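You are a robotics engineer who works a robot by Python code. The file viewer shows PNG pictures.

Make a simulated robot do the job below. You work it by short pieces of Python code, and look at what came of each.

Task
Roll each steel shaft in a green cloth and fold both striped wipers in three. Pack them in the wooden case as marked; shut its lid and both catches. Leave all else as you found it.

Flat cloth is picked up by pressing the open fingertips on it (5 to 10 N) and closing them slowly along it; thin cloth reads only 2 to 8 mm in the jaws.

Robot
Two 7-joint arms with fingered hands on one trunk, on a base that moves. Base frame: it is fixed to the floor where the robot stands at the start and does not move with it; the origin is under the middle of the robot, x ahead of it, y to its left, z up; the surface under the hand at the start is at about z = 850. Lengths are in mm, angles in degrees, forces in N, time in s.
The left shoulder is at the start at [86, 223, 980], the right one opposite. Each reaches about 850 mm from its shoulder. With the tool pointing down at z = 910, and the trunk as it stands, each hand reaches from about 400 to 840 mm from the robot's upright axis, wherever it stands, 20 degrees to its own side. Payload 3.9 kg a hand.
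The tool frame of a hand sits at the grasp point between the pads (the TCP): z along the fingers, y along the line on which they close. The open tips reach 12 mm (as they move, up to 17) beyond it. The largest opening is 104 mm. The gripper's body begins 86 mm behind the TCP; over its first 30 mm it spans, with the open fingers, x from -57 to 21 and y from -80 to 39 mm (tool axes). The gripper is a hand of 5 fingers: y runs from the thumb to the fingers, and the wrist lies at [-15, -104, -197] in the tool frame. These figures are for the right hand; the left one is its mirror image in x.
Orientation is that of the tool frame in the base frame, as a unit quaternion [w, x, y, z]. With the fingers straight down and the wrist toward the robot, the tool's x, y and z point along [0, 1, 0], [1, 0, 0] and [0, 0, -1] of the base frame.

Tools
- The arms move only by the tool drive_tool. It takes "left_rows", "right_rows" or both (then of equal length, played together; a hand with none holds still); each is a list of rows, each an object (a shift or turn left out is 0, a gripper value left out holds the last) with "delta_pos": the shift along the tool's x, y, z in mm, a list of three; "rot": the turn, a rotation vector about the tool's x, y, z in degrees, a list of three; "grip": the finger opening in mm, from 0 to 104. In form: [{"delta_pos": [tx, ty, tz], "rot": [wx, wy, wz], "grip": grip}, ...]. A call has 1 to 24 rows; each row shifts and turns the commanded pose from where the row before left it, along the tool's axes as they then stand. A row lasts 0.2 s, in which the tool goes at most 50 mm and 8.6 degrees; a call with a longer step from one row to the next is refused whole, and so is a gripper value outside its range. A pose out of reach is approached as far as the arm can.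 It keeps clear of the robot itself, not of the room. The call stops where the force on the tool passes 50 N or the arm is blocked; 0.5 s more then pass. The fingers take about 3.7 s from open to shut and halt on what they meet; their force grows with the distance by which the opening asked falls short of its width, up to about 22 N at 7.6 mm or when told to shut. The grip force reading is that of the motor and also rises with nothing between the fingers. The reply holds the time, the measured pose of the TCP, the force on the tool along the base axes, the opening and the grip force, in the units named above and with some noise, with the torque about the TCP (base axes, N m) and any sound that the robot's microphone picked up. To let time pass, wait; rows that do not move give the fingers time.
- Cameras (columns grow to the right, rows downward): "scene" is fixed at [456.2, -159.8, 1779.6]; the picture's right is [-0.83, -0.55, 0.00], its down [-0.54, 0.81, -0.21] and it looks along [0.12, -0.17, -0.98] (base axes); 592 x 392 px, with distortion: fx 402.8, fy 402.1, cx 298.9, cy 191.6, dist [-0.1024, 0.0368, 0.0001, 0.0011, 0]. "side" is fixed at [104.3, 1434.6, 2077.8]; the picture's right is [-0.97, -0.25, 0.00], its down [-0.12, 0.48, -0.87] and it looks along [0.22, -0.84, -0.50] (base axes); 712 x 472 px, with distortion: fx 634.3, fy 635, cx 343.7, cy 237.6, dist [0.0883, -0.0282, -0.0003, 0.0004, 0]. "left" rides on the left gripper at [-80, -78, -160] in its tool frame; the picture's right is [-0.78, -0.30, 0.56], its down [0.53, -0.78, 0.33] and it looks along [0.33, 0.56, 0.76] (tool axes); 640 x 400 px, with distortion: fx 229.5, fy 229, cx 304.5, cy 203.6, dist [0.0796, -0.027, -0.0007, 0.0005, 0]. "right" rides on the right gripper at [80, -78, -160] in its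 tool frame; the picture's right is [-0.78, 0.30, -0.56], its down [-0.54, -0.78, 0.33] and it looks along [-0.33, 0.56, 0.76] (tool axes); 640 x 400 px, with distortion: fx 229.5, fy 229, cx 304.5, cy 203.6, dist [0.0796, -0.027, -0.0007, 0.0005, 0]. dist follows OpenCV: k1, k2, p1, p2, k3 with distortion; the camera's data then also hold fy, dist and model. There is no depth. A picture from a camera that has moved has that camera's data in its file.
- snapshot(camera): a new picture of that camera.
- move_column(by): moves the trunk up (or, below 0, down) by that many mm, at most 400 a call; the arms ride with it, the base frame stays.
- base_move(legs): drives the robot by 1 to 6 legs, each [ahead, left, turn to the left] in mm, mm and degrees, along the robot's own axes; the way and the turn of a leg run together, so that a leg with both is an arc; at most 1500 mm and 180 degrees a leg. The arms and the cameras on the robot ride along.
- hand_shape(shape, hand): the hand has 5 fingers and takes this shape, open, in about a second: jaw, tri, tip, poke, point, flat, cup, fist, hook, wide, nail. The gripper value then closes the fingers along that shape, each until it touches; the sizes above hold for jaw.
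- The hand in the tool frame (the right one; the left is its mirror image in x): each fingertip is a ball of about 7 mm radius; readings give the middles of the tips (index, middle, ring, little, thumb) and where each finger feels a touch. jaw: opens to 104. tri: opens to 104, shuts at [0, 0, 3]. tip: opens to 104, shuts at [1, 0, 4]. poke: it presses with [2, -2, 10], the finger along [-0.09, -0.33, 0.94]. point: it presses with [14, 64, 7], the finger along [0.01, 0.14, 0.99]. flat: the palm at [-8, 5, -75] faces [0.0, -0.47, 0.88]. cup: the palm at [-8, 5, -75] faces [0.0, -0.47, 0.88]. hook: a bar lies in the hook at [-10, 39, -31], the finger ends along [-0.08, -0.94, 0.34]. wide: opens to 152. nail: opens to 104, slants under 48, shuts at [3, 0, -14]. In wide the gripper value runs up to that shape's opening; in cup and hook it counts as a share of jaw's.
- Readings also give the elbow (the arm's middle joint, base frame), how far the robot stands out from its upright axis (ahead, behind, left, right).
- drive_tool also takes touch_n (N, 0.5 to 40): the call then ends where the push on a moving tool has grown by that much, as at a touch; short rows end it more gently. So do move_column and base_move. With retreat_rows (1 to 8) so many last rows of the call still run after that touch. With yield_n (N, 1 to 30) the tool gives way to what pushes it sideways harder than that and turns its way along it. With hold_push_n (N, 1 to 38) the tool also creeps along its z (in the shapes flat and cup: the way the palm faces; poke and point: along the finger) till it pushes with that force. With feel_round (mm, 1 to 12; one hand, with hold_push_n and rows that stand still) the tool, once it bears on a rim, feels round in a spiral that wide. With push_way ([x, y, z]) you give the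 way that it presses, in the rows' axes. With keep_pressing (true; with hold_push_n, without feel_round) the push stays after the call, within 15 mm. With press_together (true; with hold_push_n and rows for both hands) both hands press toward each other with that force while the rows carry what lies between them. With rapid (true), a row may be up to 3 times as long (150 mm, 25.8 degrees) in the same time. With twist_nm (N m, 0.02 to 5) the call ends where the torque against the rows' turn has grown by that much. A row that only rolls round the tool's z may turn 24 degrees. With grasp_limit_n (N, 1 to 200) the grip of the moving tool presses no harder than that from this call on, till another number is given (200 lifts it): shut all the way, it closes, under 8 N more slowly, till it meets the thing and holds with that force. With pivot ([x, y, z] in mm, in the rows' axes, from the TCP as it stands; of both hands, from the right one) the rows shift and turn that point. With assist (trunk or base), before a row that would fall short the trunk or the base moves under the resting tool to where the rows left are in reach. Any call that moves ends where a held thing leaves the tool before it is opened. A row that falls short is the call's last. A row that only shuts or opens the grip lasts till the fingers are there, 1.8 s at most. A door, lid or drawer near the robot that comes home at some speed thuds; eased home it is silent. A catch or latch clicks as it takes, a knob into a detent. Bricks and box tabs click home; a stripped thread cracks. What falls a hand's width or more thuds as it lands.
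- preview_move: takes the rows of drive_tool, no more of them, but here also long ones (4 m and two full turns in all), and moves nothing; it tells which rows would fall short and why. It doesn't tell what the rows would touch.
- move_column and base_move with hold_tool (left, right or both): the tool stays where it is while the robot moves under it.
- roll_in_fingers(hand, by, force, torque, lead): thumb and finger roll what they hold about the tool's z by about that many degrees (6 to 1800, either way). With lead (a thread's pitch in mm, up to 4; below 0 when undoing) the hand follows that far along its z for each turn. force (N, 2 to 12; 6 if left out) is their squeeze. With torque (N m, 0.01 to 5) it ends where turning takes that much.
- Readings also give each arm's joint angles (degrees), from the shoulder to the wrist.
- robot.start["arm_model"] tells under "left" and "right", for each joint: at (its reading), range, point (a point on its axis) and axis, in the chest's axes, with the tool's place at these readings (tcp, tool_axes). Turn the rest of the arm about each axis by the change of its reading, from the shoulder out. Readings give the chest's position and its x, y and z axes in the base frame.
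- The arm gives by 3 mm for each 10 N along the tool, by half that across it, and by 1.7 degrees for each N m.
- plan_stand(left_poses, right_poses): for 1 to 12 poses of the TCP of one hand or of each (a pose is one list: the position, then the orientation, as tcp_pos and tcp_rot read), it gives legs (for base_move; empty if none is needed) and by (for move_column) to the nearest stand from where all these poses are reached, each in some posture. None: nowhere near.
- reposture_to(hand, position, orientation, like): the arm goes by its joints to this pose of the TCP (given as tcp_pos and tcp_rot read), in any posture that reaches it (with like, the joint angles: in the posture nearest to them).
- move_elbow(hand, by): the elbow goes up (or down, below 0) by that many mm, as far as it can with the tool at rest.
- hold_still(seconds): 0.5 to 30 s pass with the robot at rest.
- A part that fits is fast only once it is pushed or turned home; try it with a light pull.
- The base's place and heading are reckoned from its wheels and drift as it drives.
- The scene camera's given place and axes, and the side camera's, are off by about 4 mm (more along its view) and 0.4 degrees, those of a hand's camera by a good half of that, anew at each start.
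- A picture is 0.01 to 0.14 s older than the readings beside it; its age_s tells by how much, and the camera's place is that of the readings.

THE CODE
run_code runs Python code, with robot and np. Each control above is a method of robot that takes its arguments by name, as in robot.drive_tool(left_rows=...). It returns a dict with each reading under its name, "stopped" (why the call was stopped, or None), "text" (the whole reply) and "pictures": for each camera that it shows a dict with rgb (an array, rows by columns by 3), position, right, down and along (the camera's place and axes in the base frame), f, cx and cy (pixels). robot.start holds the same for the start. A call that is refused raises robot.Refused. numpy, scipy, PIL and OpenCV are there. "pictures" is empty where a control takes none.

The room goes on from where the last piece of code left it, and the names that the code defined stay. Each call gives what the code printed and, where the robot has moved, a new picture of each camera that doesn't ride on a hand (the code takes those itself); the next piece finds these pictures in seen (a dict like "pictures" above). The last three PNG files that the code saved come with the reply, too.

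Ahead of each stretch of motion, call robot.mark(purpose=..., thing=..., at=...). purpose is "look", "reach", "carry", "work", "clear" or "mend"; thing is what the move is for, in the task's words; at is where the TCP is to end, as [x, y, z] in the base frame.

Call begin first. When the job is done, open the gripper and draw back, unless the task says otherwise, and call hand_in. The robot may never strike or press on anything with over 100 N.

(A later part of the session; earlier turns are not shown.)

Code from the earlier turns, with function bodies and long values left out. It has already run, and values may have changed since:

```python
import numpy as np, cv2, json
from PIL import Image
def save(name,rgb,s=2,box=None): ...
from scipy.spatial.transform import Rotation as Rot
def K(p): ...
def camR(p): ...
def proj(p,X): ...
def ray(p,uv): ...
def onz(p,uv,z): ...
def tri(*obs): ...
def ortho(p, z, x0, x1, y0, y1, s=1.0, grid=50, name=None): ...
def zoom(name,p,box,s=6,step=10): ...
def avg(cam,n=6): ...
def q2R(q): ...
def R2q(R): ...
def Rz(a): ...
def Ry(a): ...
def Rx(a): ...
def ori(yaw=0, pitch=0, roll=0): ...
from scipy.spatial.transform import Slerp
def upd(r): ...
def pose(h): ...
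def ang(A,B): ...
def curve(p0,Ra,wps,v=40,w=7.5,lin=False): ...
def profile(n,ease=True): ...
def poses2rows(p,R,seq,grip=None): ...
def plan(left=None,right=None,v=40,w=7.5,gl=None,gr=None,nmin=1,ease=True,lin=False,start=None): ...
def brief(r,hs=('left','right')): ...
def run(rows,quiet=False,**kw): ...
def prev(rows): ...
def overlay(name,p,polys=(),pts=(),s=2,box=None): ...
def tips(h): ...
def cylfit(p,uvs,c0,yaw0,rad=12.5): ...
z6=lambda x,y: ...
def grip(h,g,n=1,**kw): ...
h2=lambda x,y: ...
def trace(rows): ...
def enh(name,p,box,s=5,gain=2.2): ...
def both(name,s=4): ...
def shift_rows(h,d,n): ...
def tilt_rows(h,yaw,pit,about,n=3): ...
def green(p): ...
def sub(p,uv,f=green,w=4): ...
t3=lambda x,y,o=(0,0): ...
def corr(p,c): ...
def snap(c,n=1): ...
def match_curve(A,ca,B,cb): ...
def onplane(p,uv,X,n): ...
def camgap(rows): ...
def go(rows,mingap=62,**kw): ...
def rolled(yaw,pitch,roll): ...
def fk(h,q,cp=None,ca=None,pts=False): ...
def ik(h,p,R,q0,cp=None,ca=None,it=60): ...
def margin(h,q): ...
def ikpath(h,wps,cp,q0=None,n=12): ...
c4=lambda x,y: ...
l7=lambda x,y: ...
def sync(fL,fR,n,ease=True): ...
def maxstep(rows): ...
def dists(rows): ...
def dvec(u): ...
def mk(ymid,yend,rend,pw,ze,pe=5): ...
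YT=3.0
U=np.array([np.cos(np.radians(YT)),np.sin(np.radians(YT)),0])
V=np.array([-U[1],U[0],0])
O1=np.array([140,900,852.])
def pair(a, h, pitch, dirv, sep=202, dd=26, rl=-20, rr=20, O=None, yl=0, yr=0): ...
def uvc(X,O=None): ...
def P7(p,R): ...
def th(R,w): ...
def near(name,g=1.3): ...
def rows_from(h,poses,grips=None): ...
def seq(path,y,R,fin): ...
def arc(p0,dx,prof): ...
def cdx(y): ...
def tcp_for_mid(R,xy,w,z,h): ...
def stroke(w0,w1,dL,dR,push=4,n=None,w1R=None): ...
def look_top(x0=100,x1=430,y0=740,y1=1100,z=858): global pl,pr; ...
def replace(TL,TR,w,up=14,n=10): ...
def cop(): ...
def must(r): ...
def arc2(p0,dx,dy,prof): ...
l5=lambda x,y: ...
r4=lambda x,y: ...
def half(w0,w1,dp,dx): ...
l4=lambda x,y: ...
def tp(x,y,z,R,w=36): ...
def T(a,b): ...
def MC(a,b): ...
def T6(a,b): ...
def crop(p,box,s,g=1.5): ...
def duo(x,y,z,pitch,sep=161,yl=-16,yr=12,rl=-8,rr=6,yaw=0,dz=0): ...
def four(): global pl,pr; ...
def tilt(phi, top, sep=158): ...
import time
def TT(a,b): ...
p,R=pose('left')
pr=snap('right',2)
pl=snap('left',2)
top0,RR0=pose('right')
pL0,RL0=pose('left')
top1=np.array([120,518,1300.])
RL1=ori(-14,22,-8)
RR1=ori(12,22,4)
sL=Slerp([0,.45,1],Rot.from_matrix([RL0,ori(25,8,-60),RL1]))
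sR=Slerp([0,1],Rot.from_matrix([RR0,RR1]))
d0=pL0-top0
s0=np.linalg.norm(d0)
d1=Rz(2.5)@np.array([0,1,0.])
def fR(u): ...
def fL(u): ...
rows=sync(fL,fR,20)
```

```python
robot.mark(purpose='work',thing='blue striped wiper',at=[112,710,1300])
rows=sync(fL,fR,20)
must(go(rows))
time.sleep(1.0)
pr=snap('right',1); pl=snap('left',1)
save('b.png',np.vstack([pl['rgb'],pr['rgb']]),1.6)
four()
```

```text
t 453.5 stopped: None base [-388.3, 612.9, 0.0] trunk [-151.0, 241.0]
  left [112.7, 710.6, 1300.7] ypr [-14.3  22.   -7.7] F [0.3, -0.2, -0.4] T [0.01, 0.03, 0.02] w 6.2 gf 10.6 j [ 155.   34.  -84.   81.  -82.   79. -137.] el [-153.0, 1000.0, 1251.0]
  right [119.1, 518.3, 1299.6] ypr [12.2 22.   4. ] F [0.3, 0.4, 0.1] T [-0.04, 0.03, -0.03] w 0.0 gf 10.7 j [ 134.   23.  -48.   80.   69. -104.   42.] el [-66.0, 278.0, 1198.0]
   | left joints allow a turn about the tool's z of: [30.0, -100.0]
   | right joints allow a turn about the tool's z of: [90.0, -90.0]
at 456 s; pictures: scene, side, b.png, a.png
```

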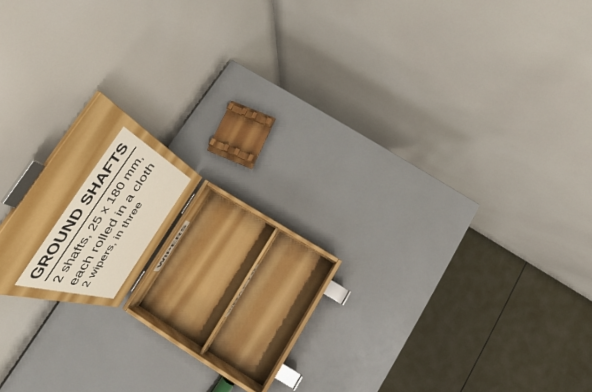

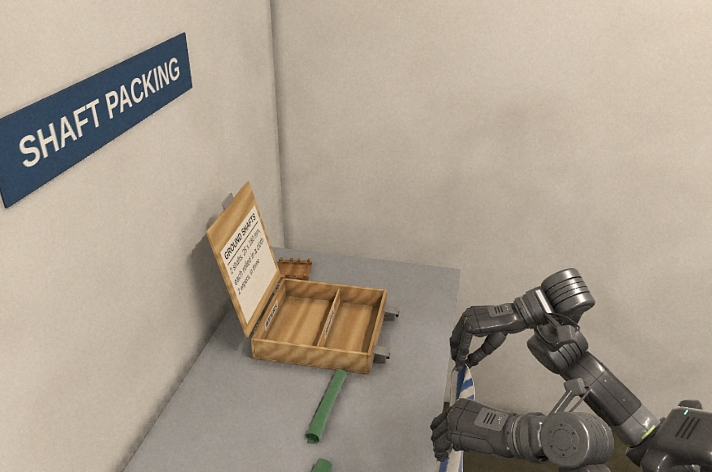

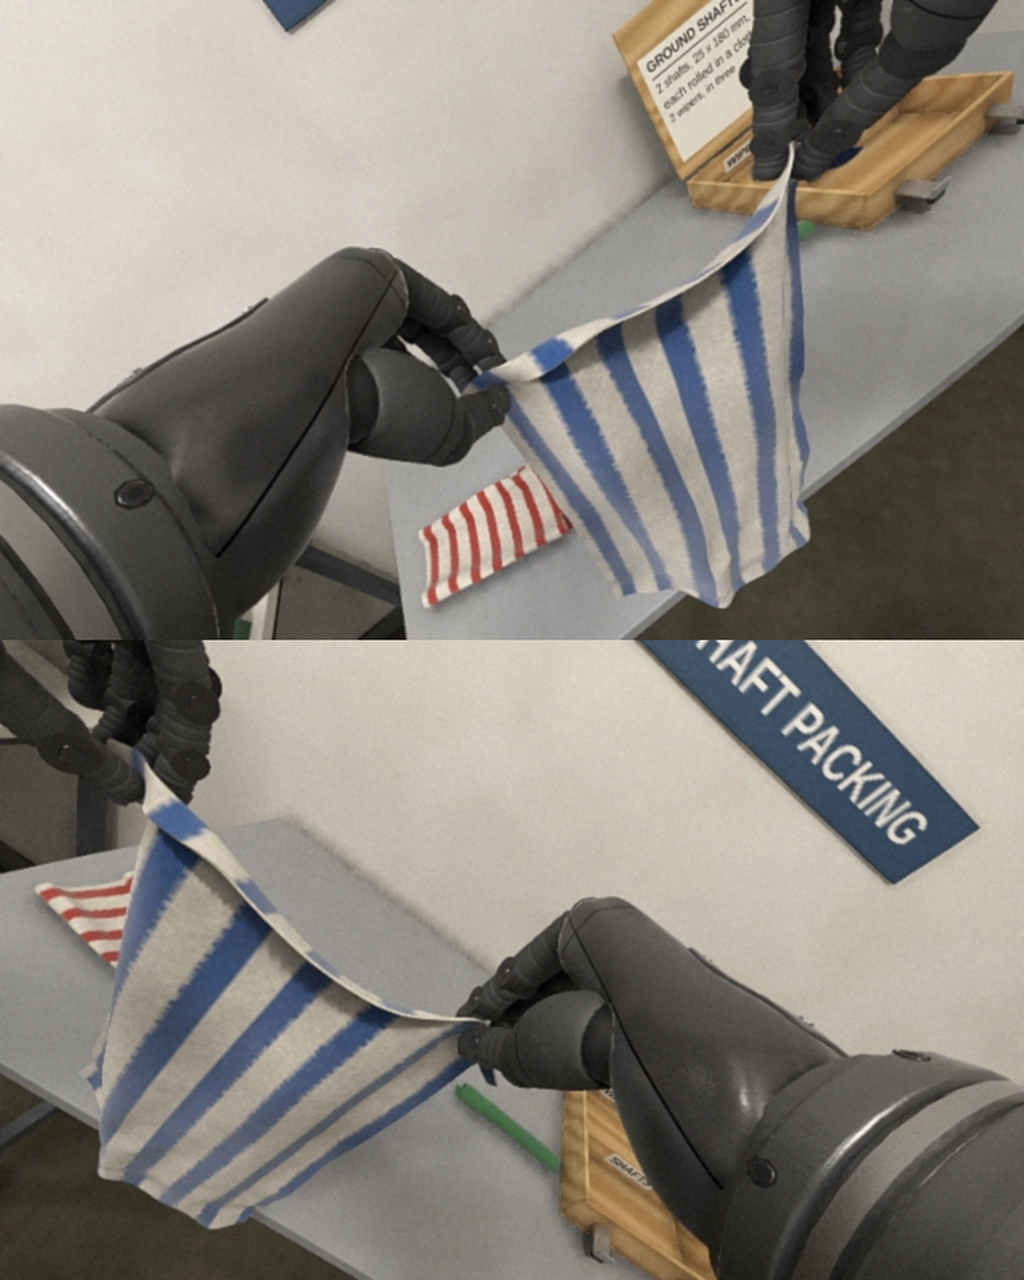

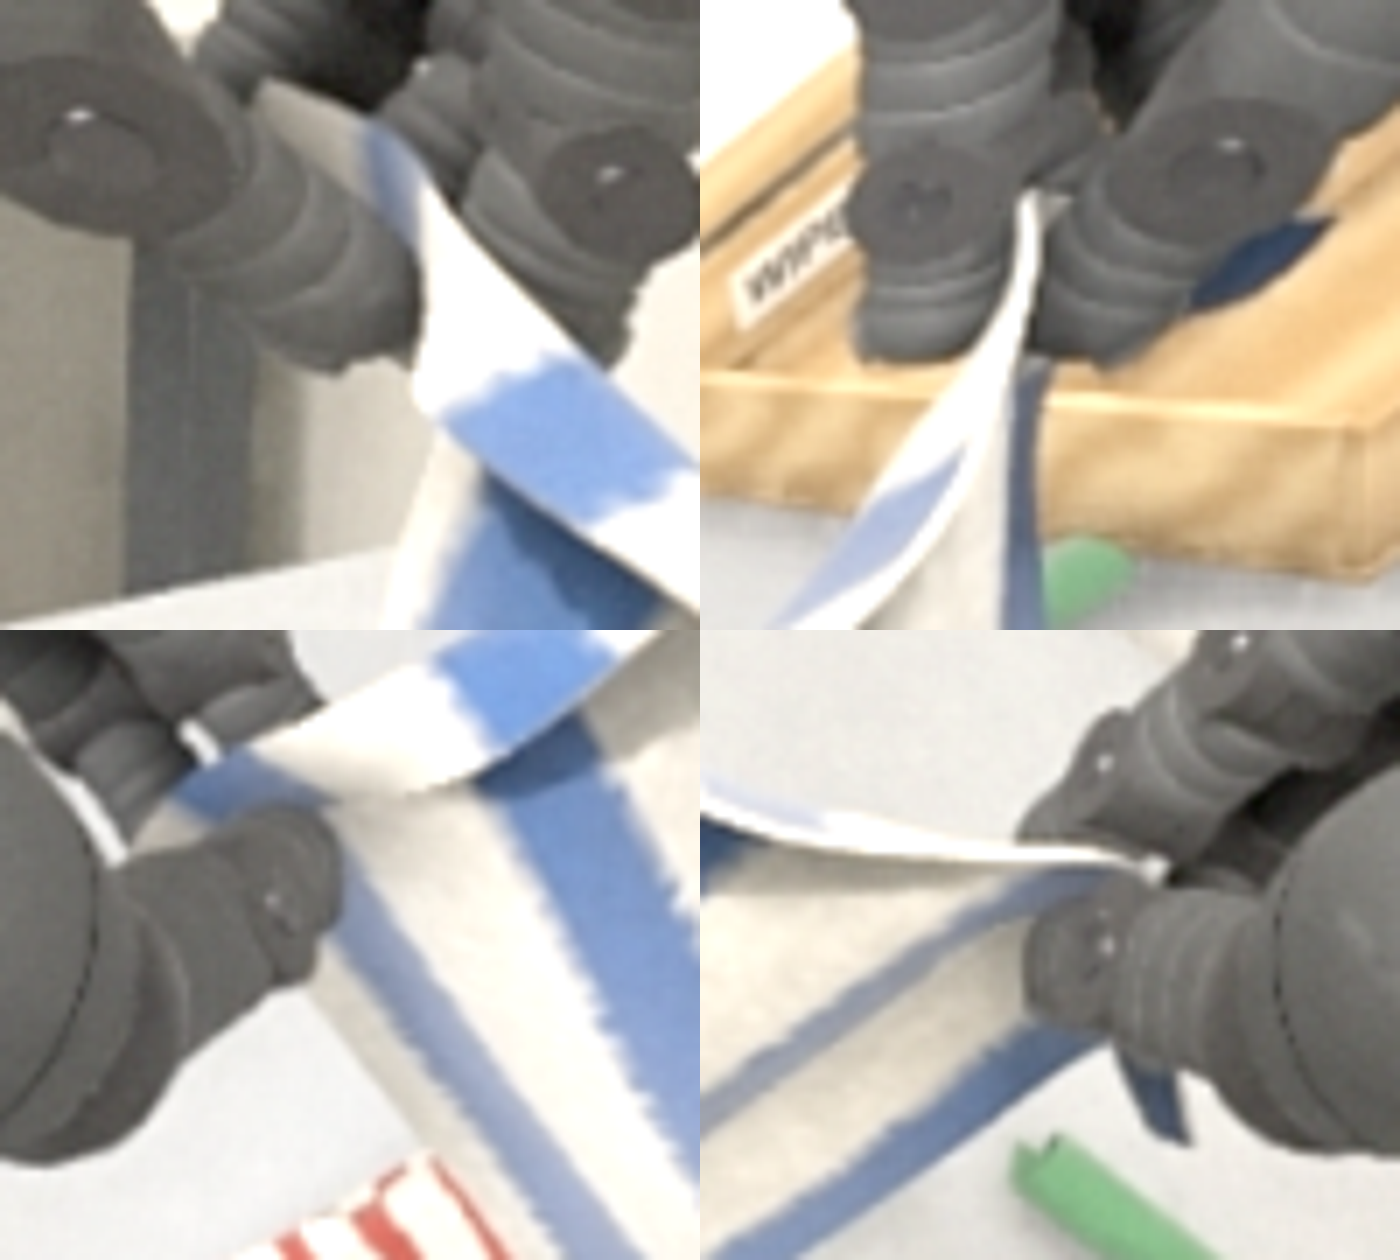

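```python
a=ortho(pl,850,60,560,300,900,1.4,grid=50); b=ortho(pr,850,60,560,300,900,1.4,grid=50)
Image.fromarray(np.hstack([a,b])).save('c.png')
print(U,V,O1,YT)
save('a.png',pl['rgb'],4,(340,180,640,400)); save('b.png',pr['rgb'],4,(0,200,340,400))
```

```text
[0.99862953 0.05233596 0.        ] [-0.05233596  0.99862953  0.        ] [140. 900. 852.] 3.0
at 456 s; pictures: c.png, a.png, b.png
```

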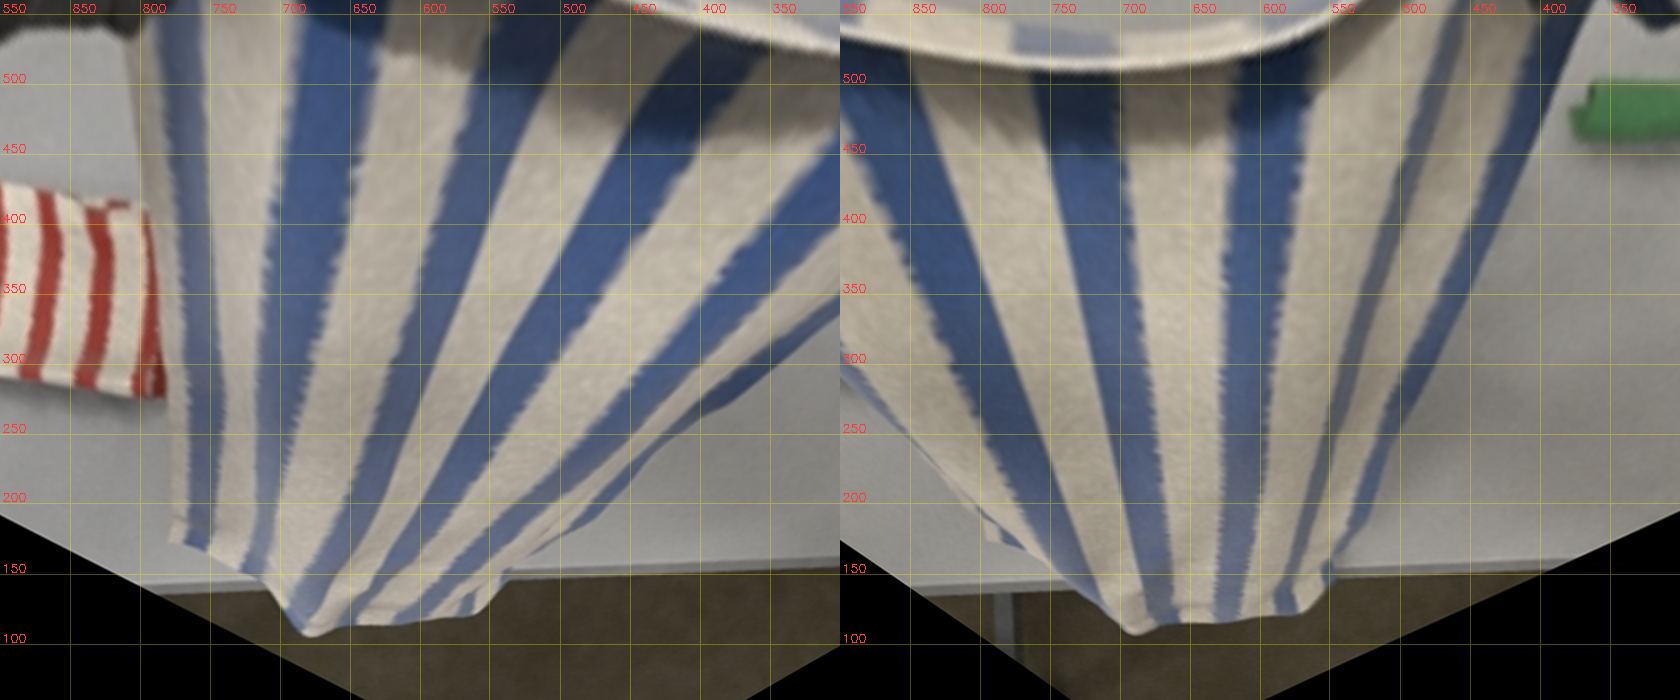

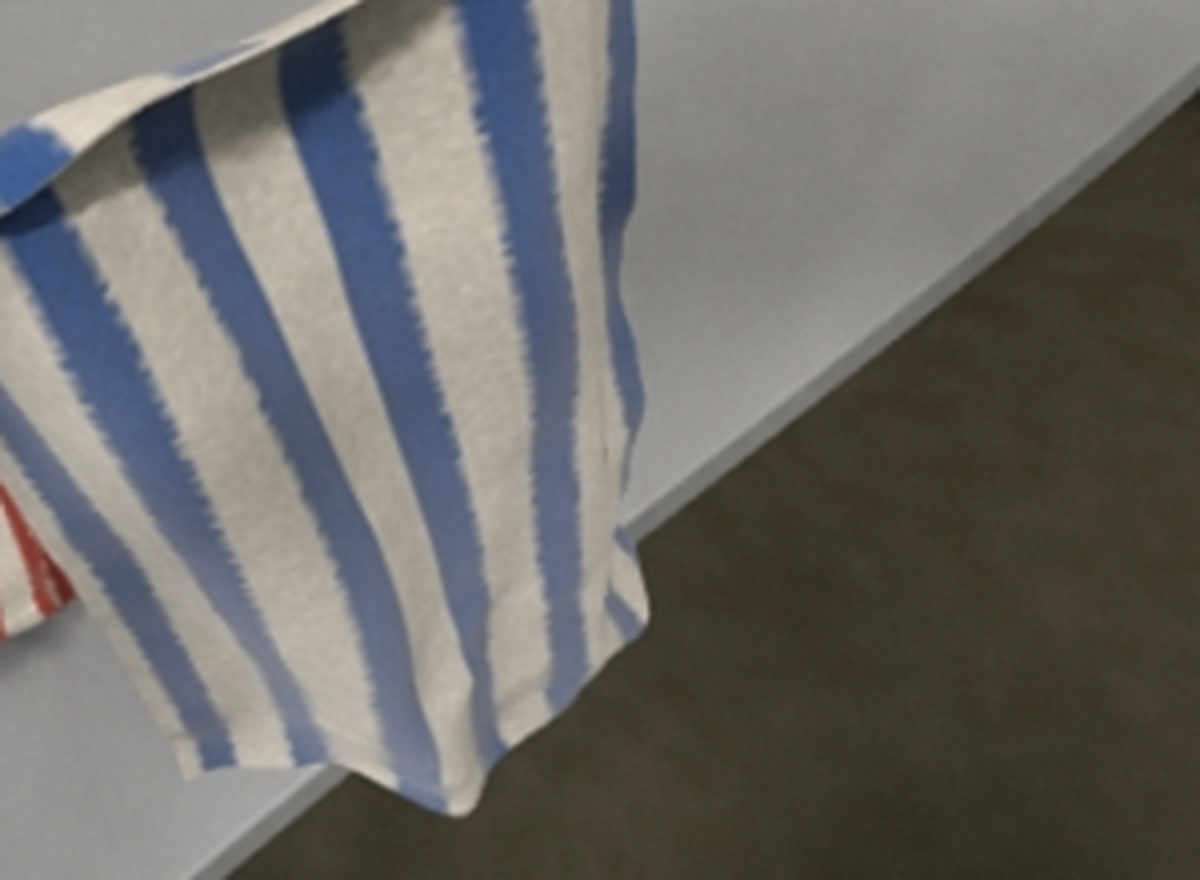

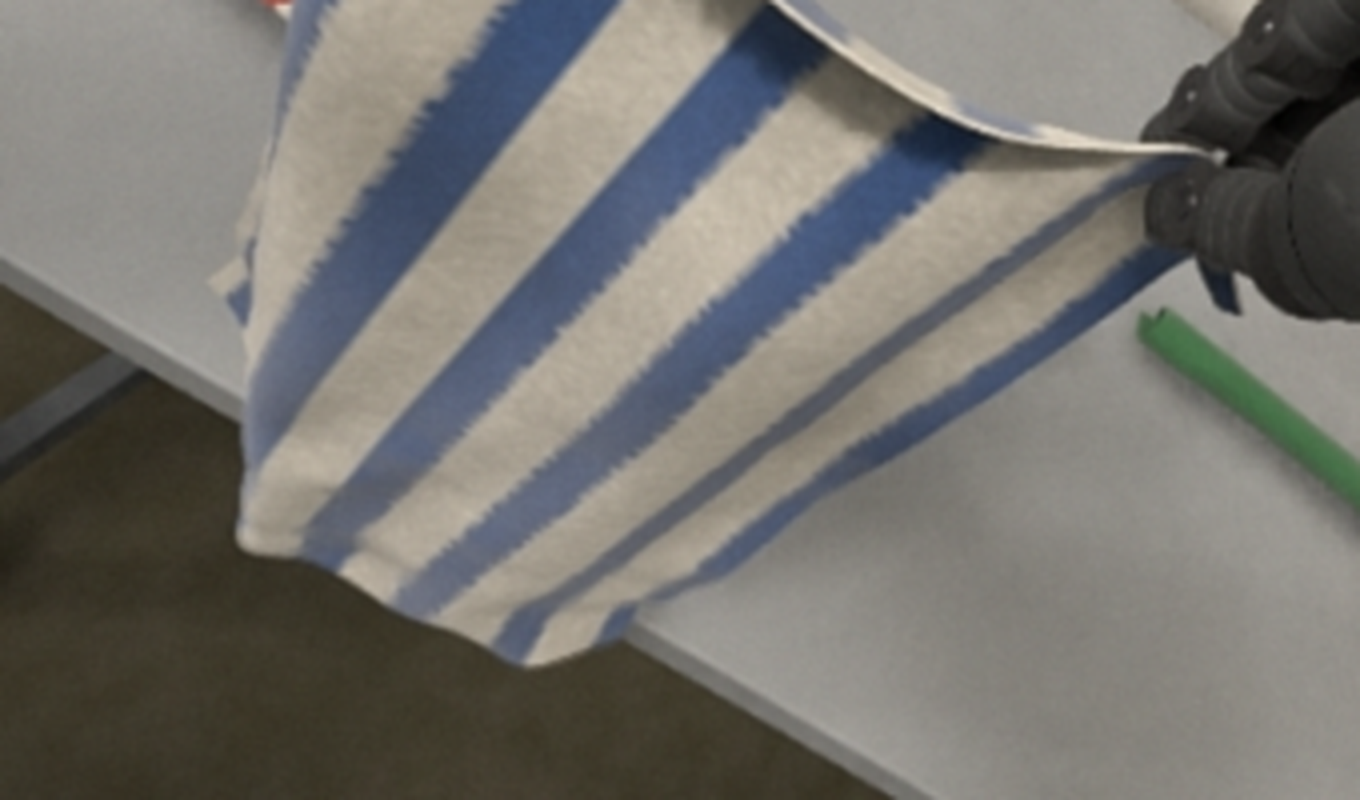

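```python
YT2=2.3; U2=Rz(YT2)@np.array([1.,0,0]); V2=Rz(YT2)@np.array([0,1.,0]); O2=np.array([149.5,620,852.]); Z=np.array([0,0,1.])
def duo2(a,h,pitch,sep=196,yl=-14,yr=12,rl=-8,rr=4,b=0,da=0,dh=0):
    c=O2+U2*a+Z*h+V2*b; v=V2*sep/2+U2*da/2+Z*dh/2
    return (c+v,ori(YT2+yl,pitch,rl)),(c-v,ori(YT2+yr,pitch,rr))
def plan2(w,**kw): return plan(left=[a for a,b in w],right=[b for a,b in w],**kw)
w1=[duo2(-62,400,22),duo2(-62,250,20),duo2(-40,170,18)]
w2=[duo2(50,110,18),duo2(180,95,24),duo2(306,115,32)]
rows=plan2(w1+w2,v=40)
print(len(rows['left_rows']),min(camgap(rows))); prev(rows)
```

```text
19 130
19 rows: every row is in reach
left fingertips at the last pose, as now bent (base frame): [[459.0, 721.0, 971.0], [463.0, 737.0, 969.0], [462.0, 755.0, 967.0], [463.0, 772.0, 977.0], [448.0, 728.0, 964.0]]
right fingertips at the last pose, as now bent (base frame): [[467.0, 542.0, 968.0], [468.0, 524.0, 964.0], [468.0, 507.0, 966.0], [467.0, 490.0, 977.0], [458.0, 534.0, 962.0]]
at 456 s; pictures: scene, side
```

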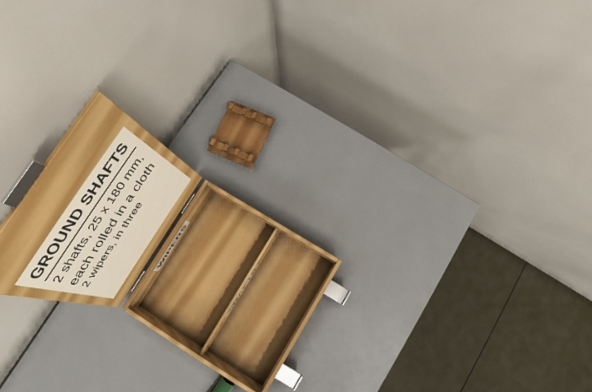

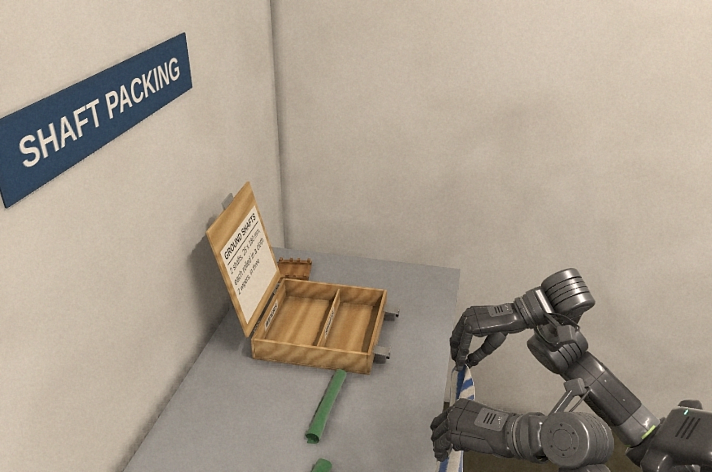

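```python
w=[duo2(-60,425,22),duo2(-64,260,20),duo2(-40,170,18),duo2(40,110,18),duo2(130,95,22)]
rows=plan2(w,v=34)
robot.mark(purpose='work',thing='blue striped wiper',at=[float(x) for x in w[-1][0][0]])
must(go(rows))
look_top(100,460,440,820,852)
save('a.png',np.vstack([pl['rgb'],pr['rgb']]),1.6)
```

```text
t 460.1 stopped: None base [-388.3, 612.9, 0.0] trunk [-151.0, 241.0]
  left [275.2, 722.7, 946.6] ypr [-12.1  21.8  -7.9] F [0.0, 0.1, -0.6] T [-0.02, -0.01, 0.01] w 6.2 gf 10.6 j [ 118.   41. -100.   98. -124.   45. -115.] el [-72.0, 1037.0, 1092.0]
  right [283.9, 527.0, 946.9] ypr [14.2 21.7  3.9] F [0.0, 0.6, -0.6] T [-0.04, -0.06, -0.07] w 0.0 gf 10.9 j [ 93.  33. -64.  95.  45. -65.  47.] el [-38.0, 224.0, 986.0]
   | left joints allow a turn about the tool's z of: [20.0, -150.0]
   | right joints allow a turn about the tool's z of: [140.0, -120.0]
at 461 s; pictures: scene, side, c.png, a.png
```

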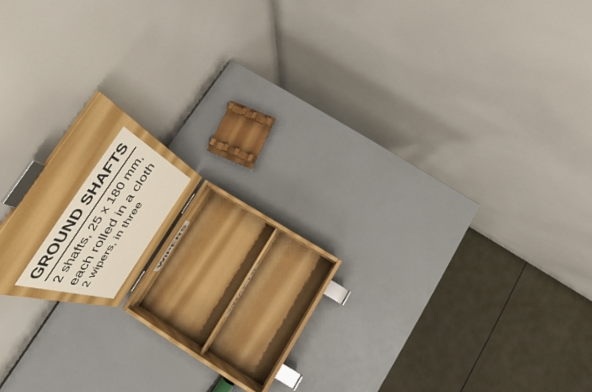

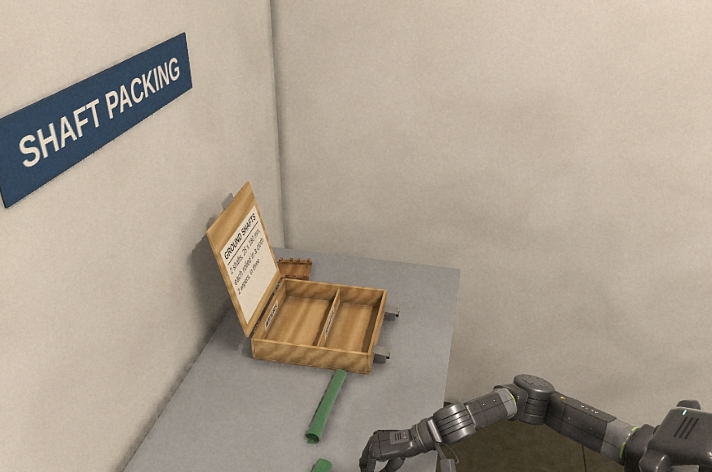

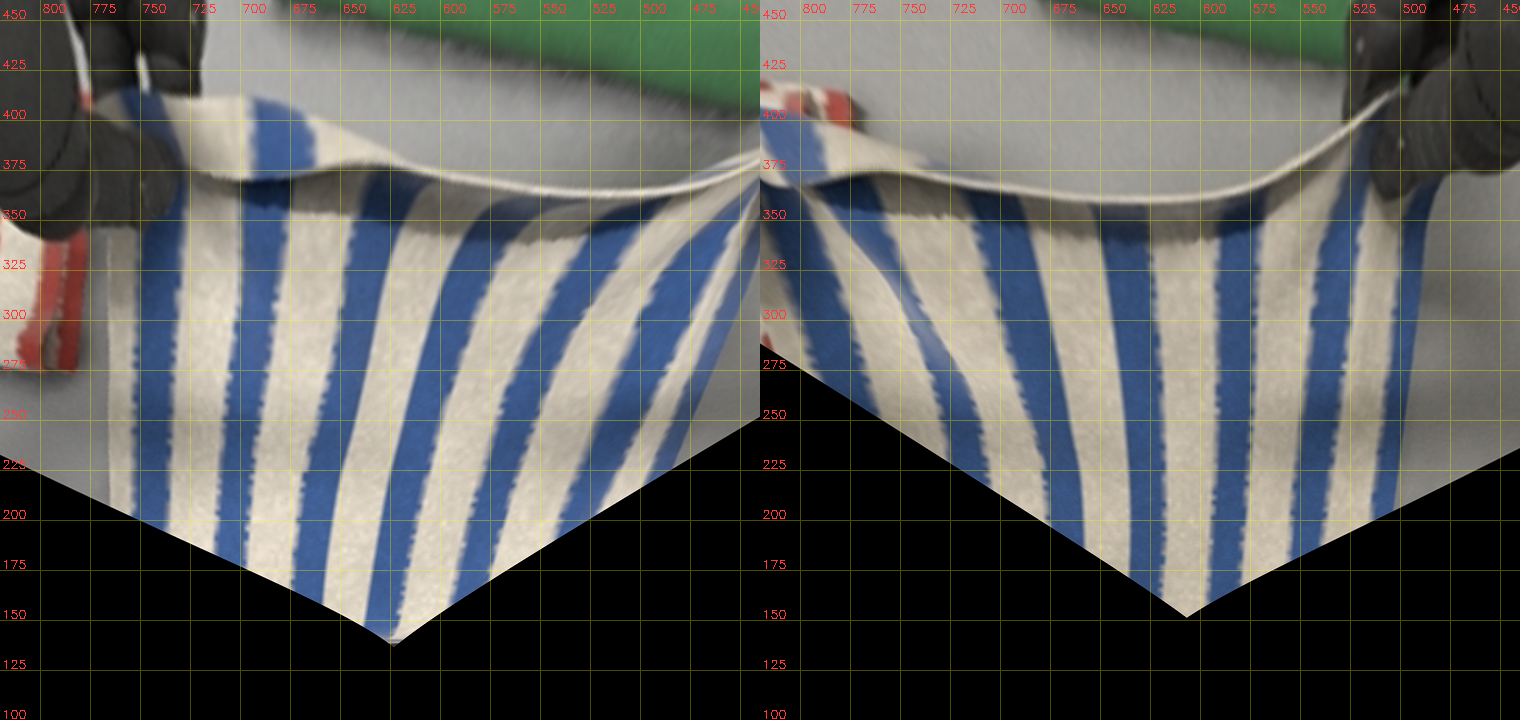

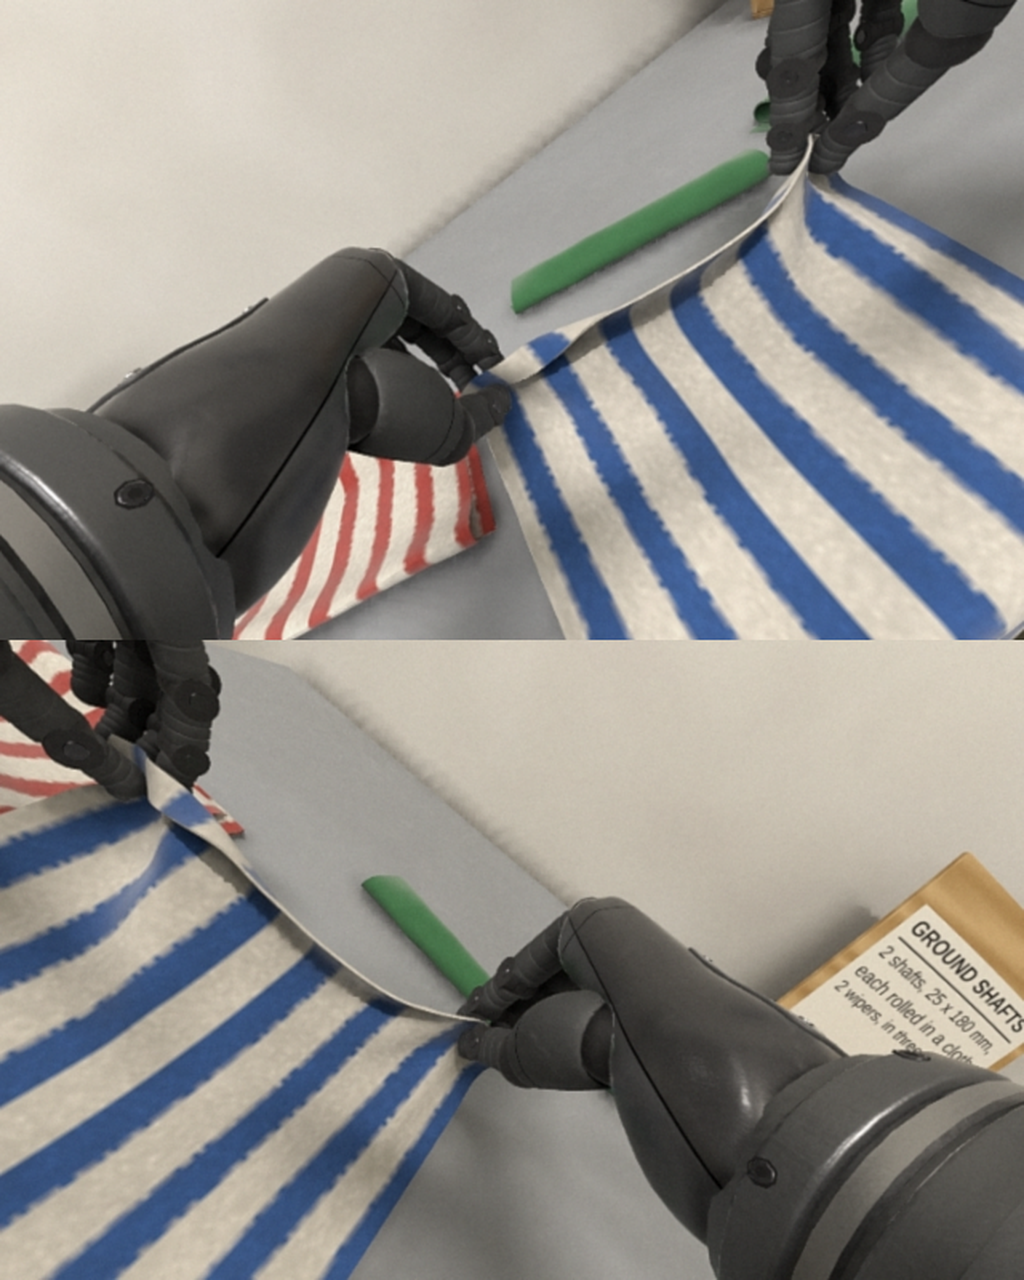

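```python
w=[duo2(220,100,26,b=-3),duo2(304,115,32,b=-6)]
robot.mark(purpose='work',thing='blue striped wiper',at=[float(x) for x in w[-1][0][0]])
must(go(plan2(w,v=28)))
w=[duo2(255,137,30,b=-4),duo2(210,128,26,b=-2),duo2(172,98,22,b=0)]
robot.mark(purpose='work',thing='blue striped wiper',at=[float(x) for x in w[-1][0][0]])
must(go(plan2(w,v=26)))
look_top(60,460,440,820,852)
save('a.png',np.vstack([pl['rgb'],pr['rgb']]),1.6)
```

```text
t 464.1 stopped: None base [-388.3, 612.9, 0.0] trunk [-151.0, 241.0]
  left [450.0, 724.5, 967.9] ypr [-10.9  32.3  -8.4] F [0.0, -0.2, -0.4] T [0.0, -0.02, 0.05] w 6.2 gf 11.1 j [ 110.   20.  -98.   48. -104.   24. -147.] el [-10.0, 929.0, 1067.0]
  right [457.8, 528.2, 968.7] ypr [14.2 32.3  4. ] F [0.0, 0.3, -0.5] T [0.0, -0.06, -0.04] w 0.0 gf 11.2 j [ 98.  13. -63.  44.  53. -36.  19.] el [3.0, 335.0, 1012.0]
   | left joints allow a turn about the tool's z of: [0.0, 0.0]
   | right joints allow a turn about the tool's z of: [60.0, 0.0]
t 467.0 stopped: None base [-388.3, 612.9, 0.0] trunk [-151.0, 241.0]
  left [316.9, 725.8, 950.7] ypr [-12.3  21.8  -7.8] F [0.3, -0.4, -0.4] T [0.02, 0.01, 0.05] w 6.2 gf 10.7 j [ 118.   37. -102.   87. -117.   40. -123.] el [-58.0, 1016.0, 1097.0]
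  right [324.6, 528.4, 949.7] ypr [14.5 21.9  3.7] F [0.8, 0.3, -0.3] T [-0.01, 0.04, 0.01] w 0.0 gf 10.8 j [ 94.  29. -65.  84.  47. -61.  41.] el [-26.0, 246.0, 992.0]
   | left joints allow a turn about the tool's z of: [10.0, -120.0]
   | right joints allow a turn about the tool's z of: [110.0, -90.0]
at 467 s; pictures: scene, side, c.png, a.png
```

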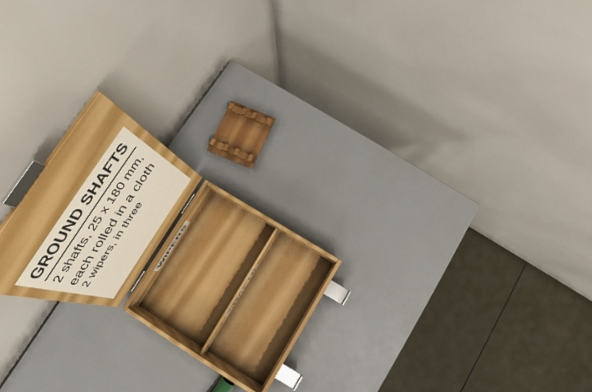

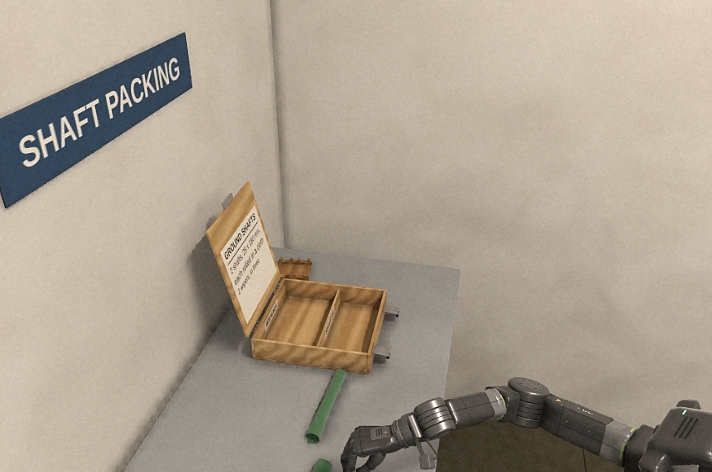

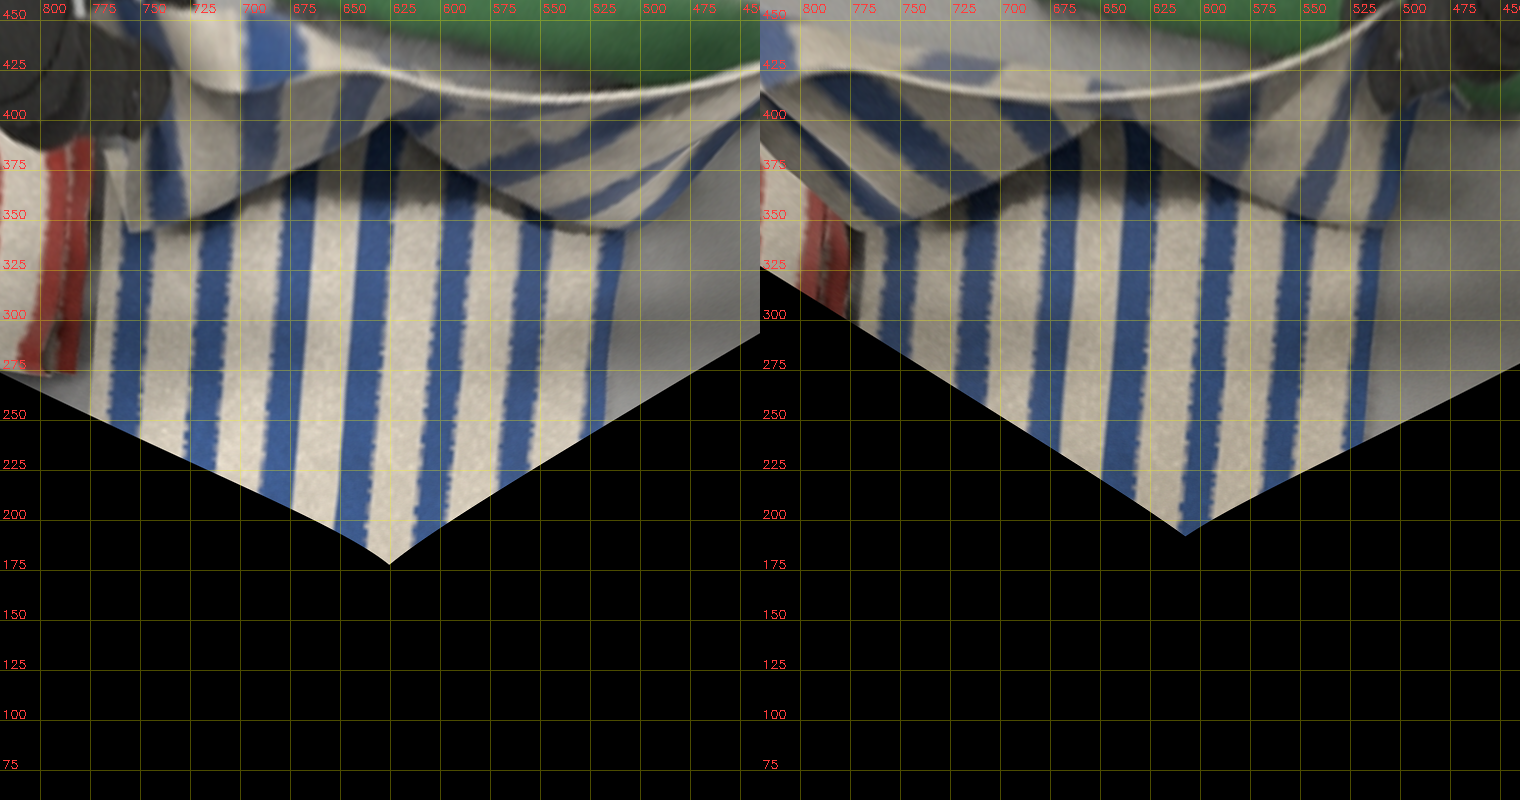

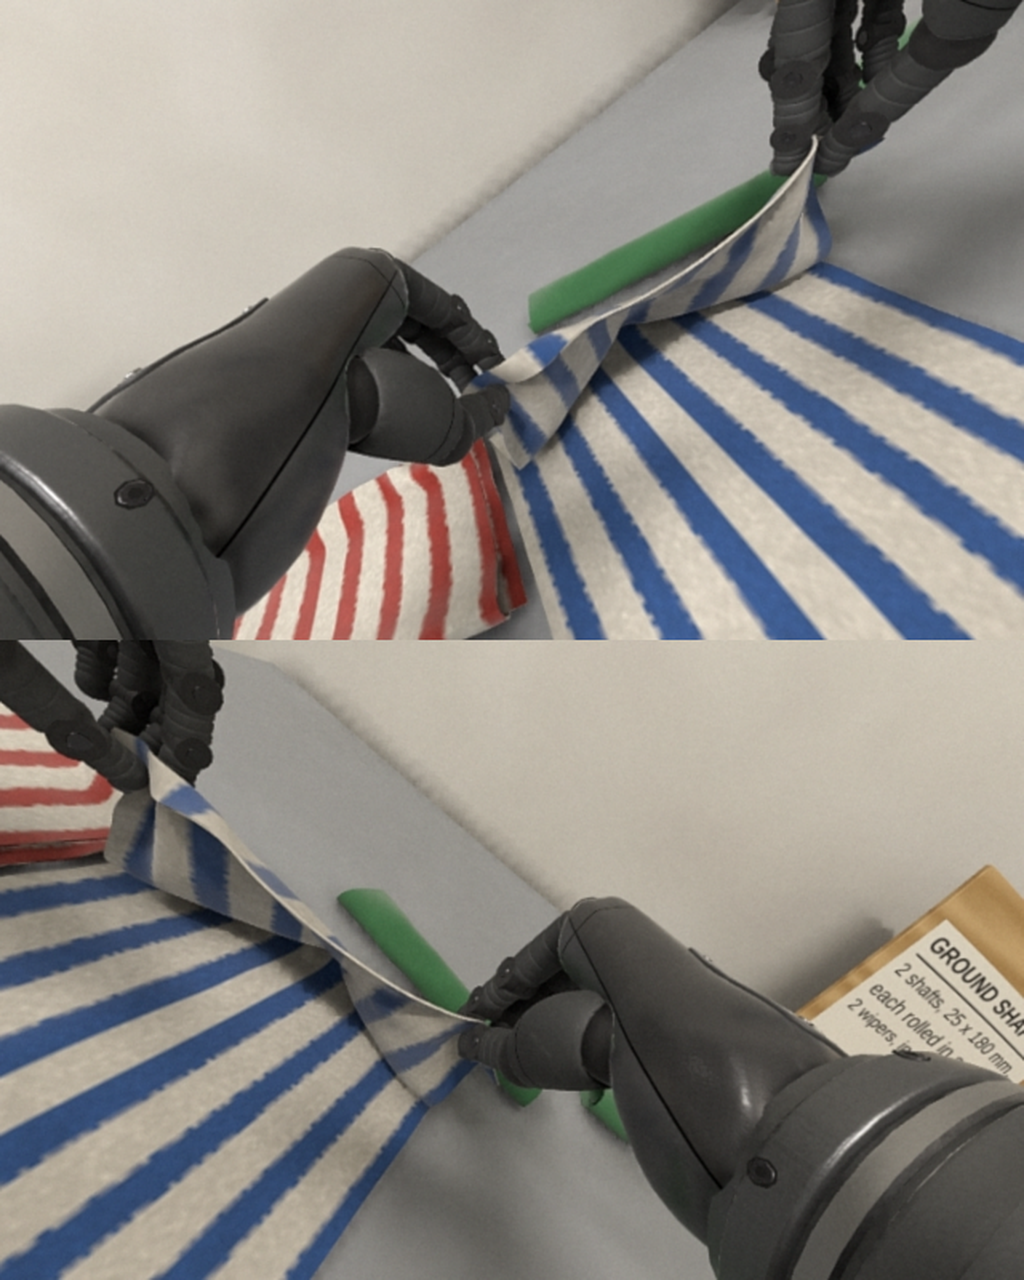

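```python
w=[duo2(135,82,3,b=24,da=26,yl=-20,yr=8,rl=-8,rr=6)]
rows=plan2(w,v=18); print(camgap(rows))
robot.mark(purpose='work',thing='blue striped wiper',at=[float(x) for x in w[-1][0][0]])
must(go(rows))
look_top(60,460,440,820,852)
save('a.png',np.vstack([pl['rgb'],pr['rgb']]),1.6)
```

```text
[135, 131, 128, 125, 123]
t 469.0 stopped: None base [-388.3, 612.9, 0.0] trunk [-151.0, 241.0]
  left [292.0, 747.3, 933.8] ypr [-17.3   3.1  -8.1] F [0.3, -0.5, -0.2] T [0.06, 0.03, 0.04] w 6.2 gf 11.2 j [ 119.   34. -100.   76.  -87.   54. -151.] el [-51.0, 1003.0, 1102.0]
  right [274.7, 551.2, 934.5] ypr [10.2  2.9  6.2] F [0.6, 0.2, 0.1] T [-0.03, 0.07, 0.01] w 0.0 gf 11.1 j [ 98.  23. -65.  80.  59. -79.  44.] el [-12.0, 277.0, 1012.0]
   | left joints allow a turn about the tool's z of: [10.0, -100.0]
   | right joints allow a turn about the tool's z of: [90.0, -90.0]
at 469 s; pictures: scene, side, c.png, a.png
```

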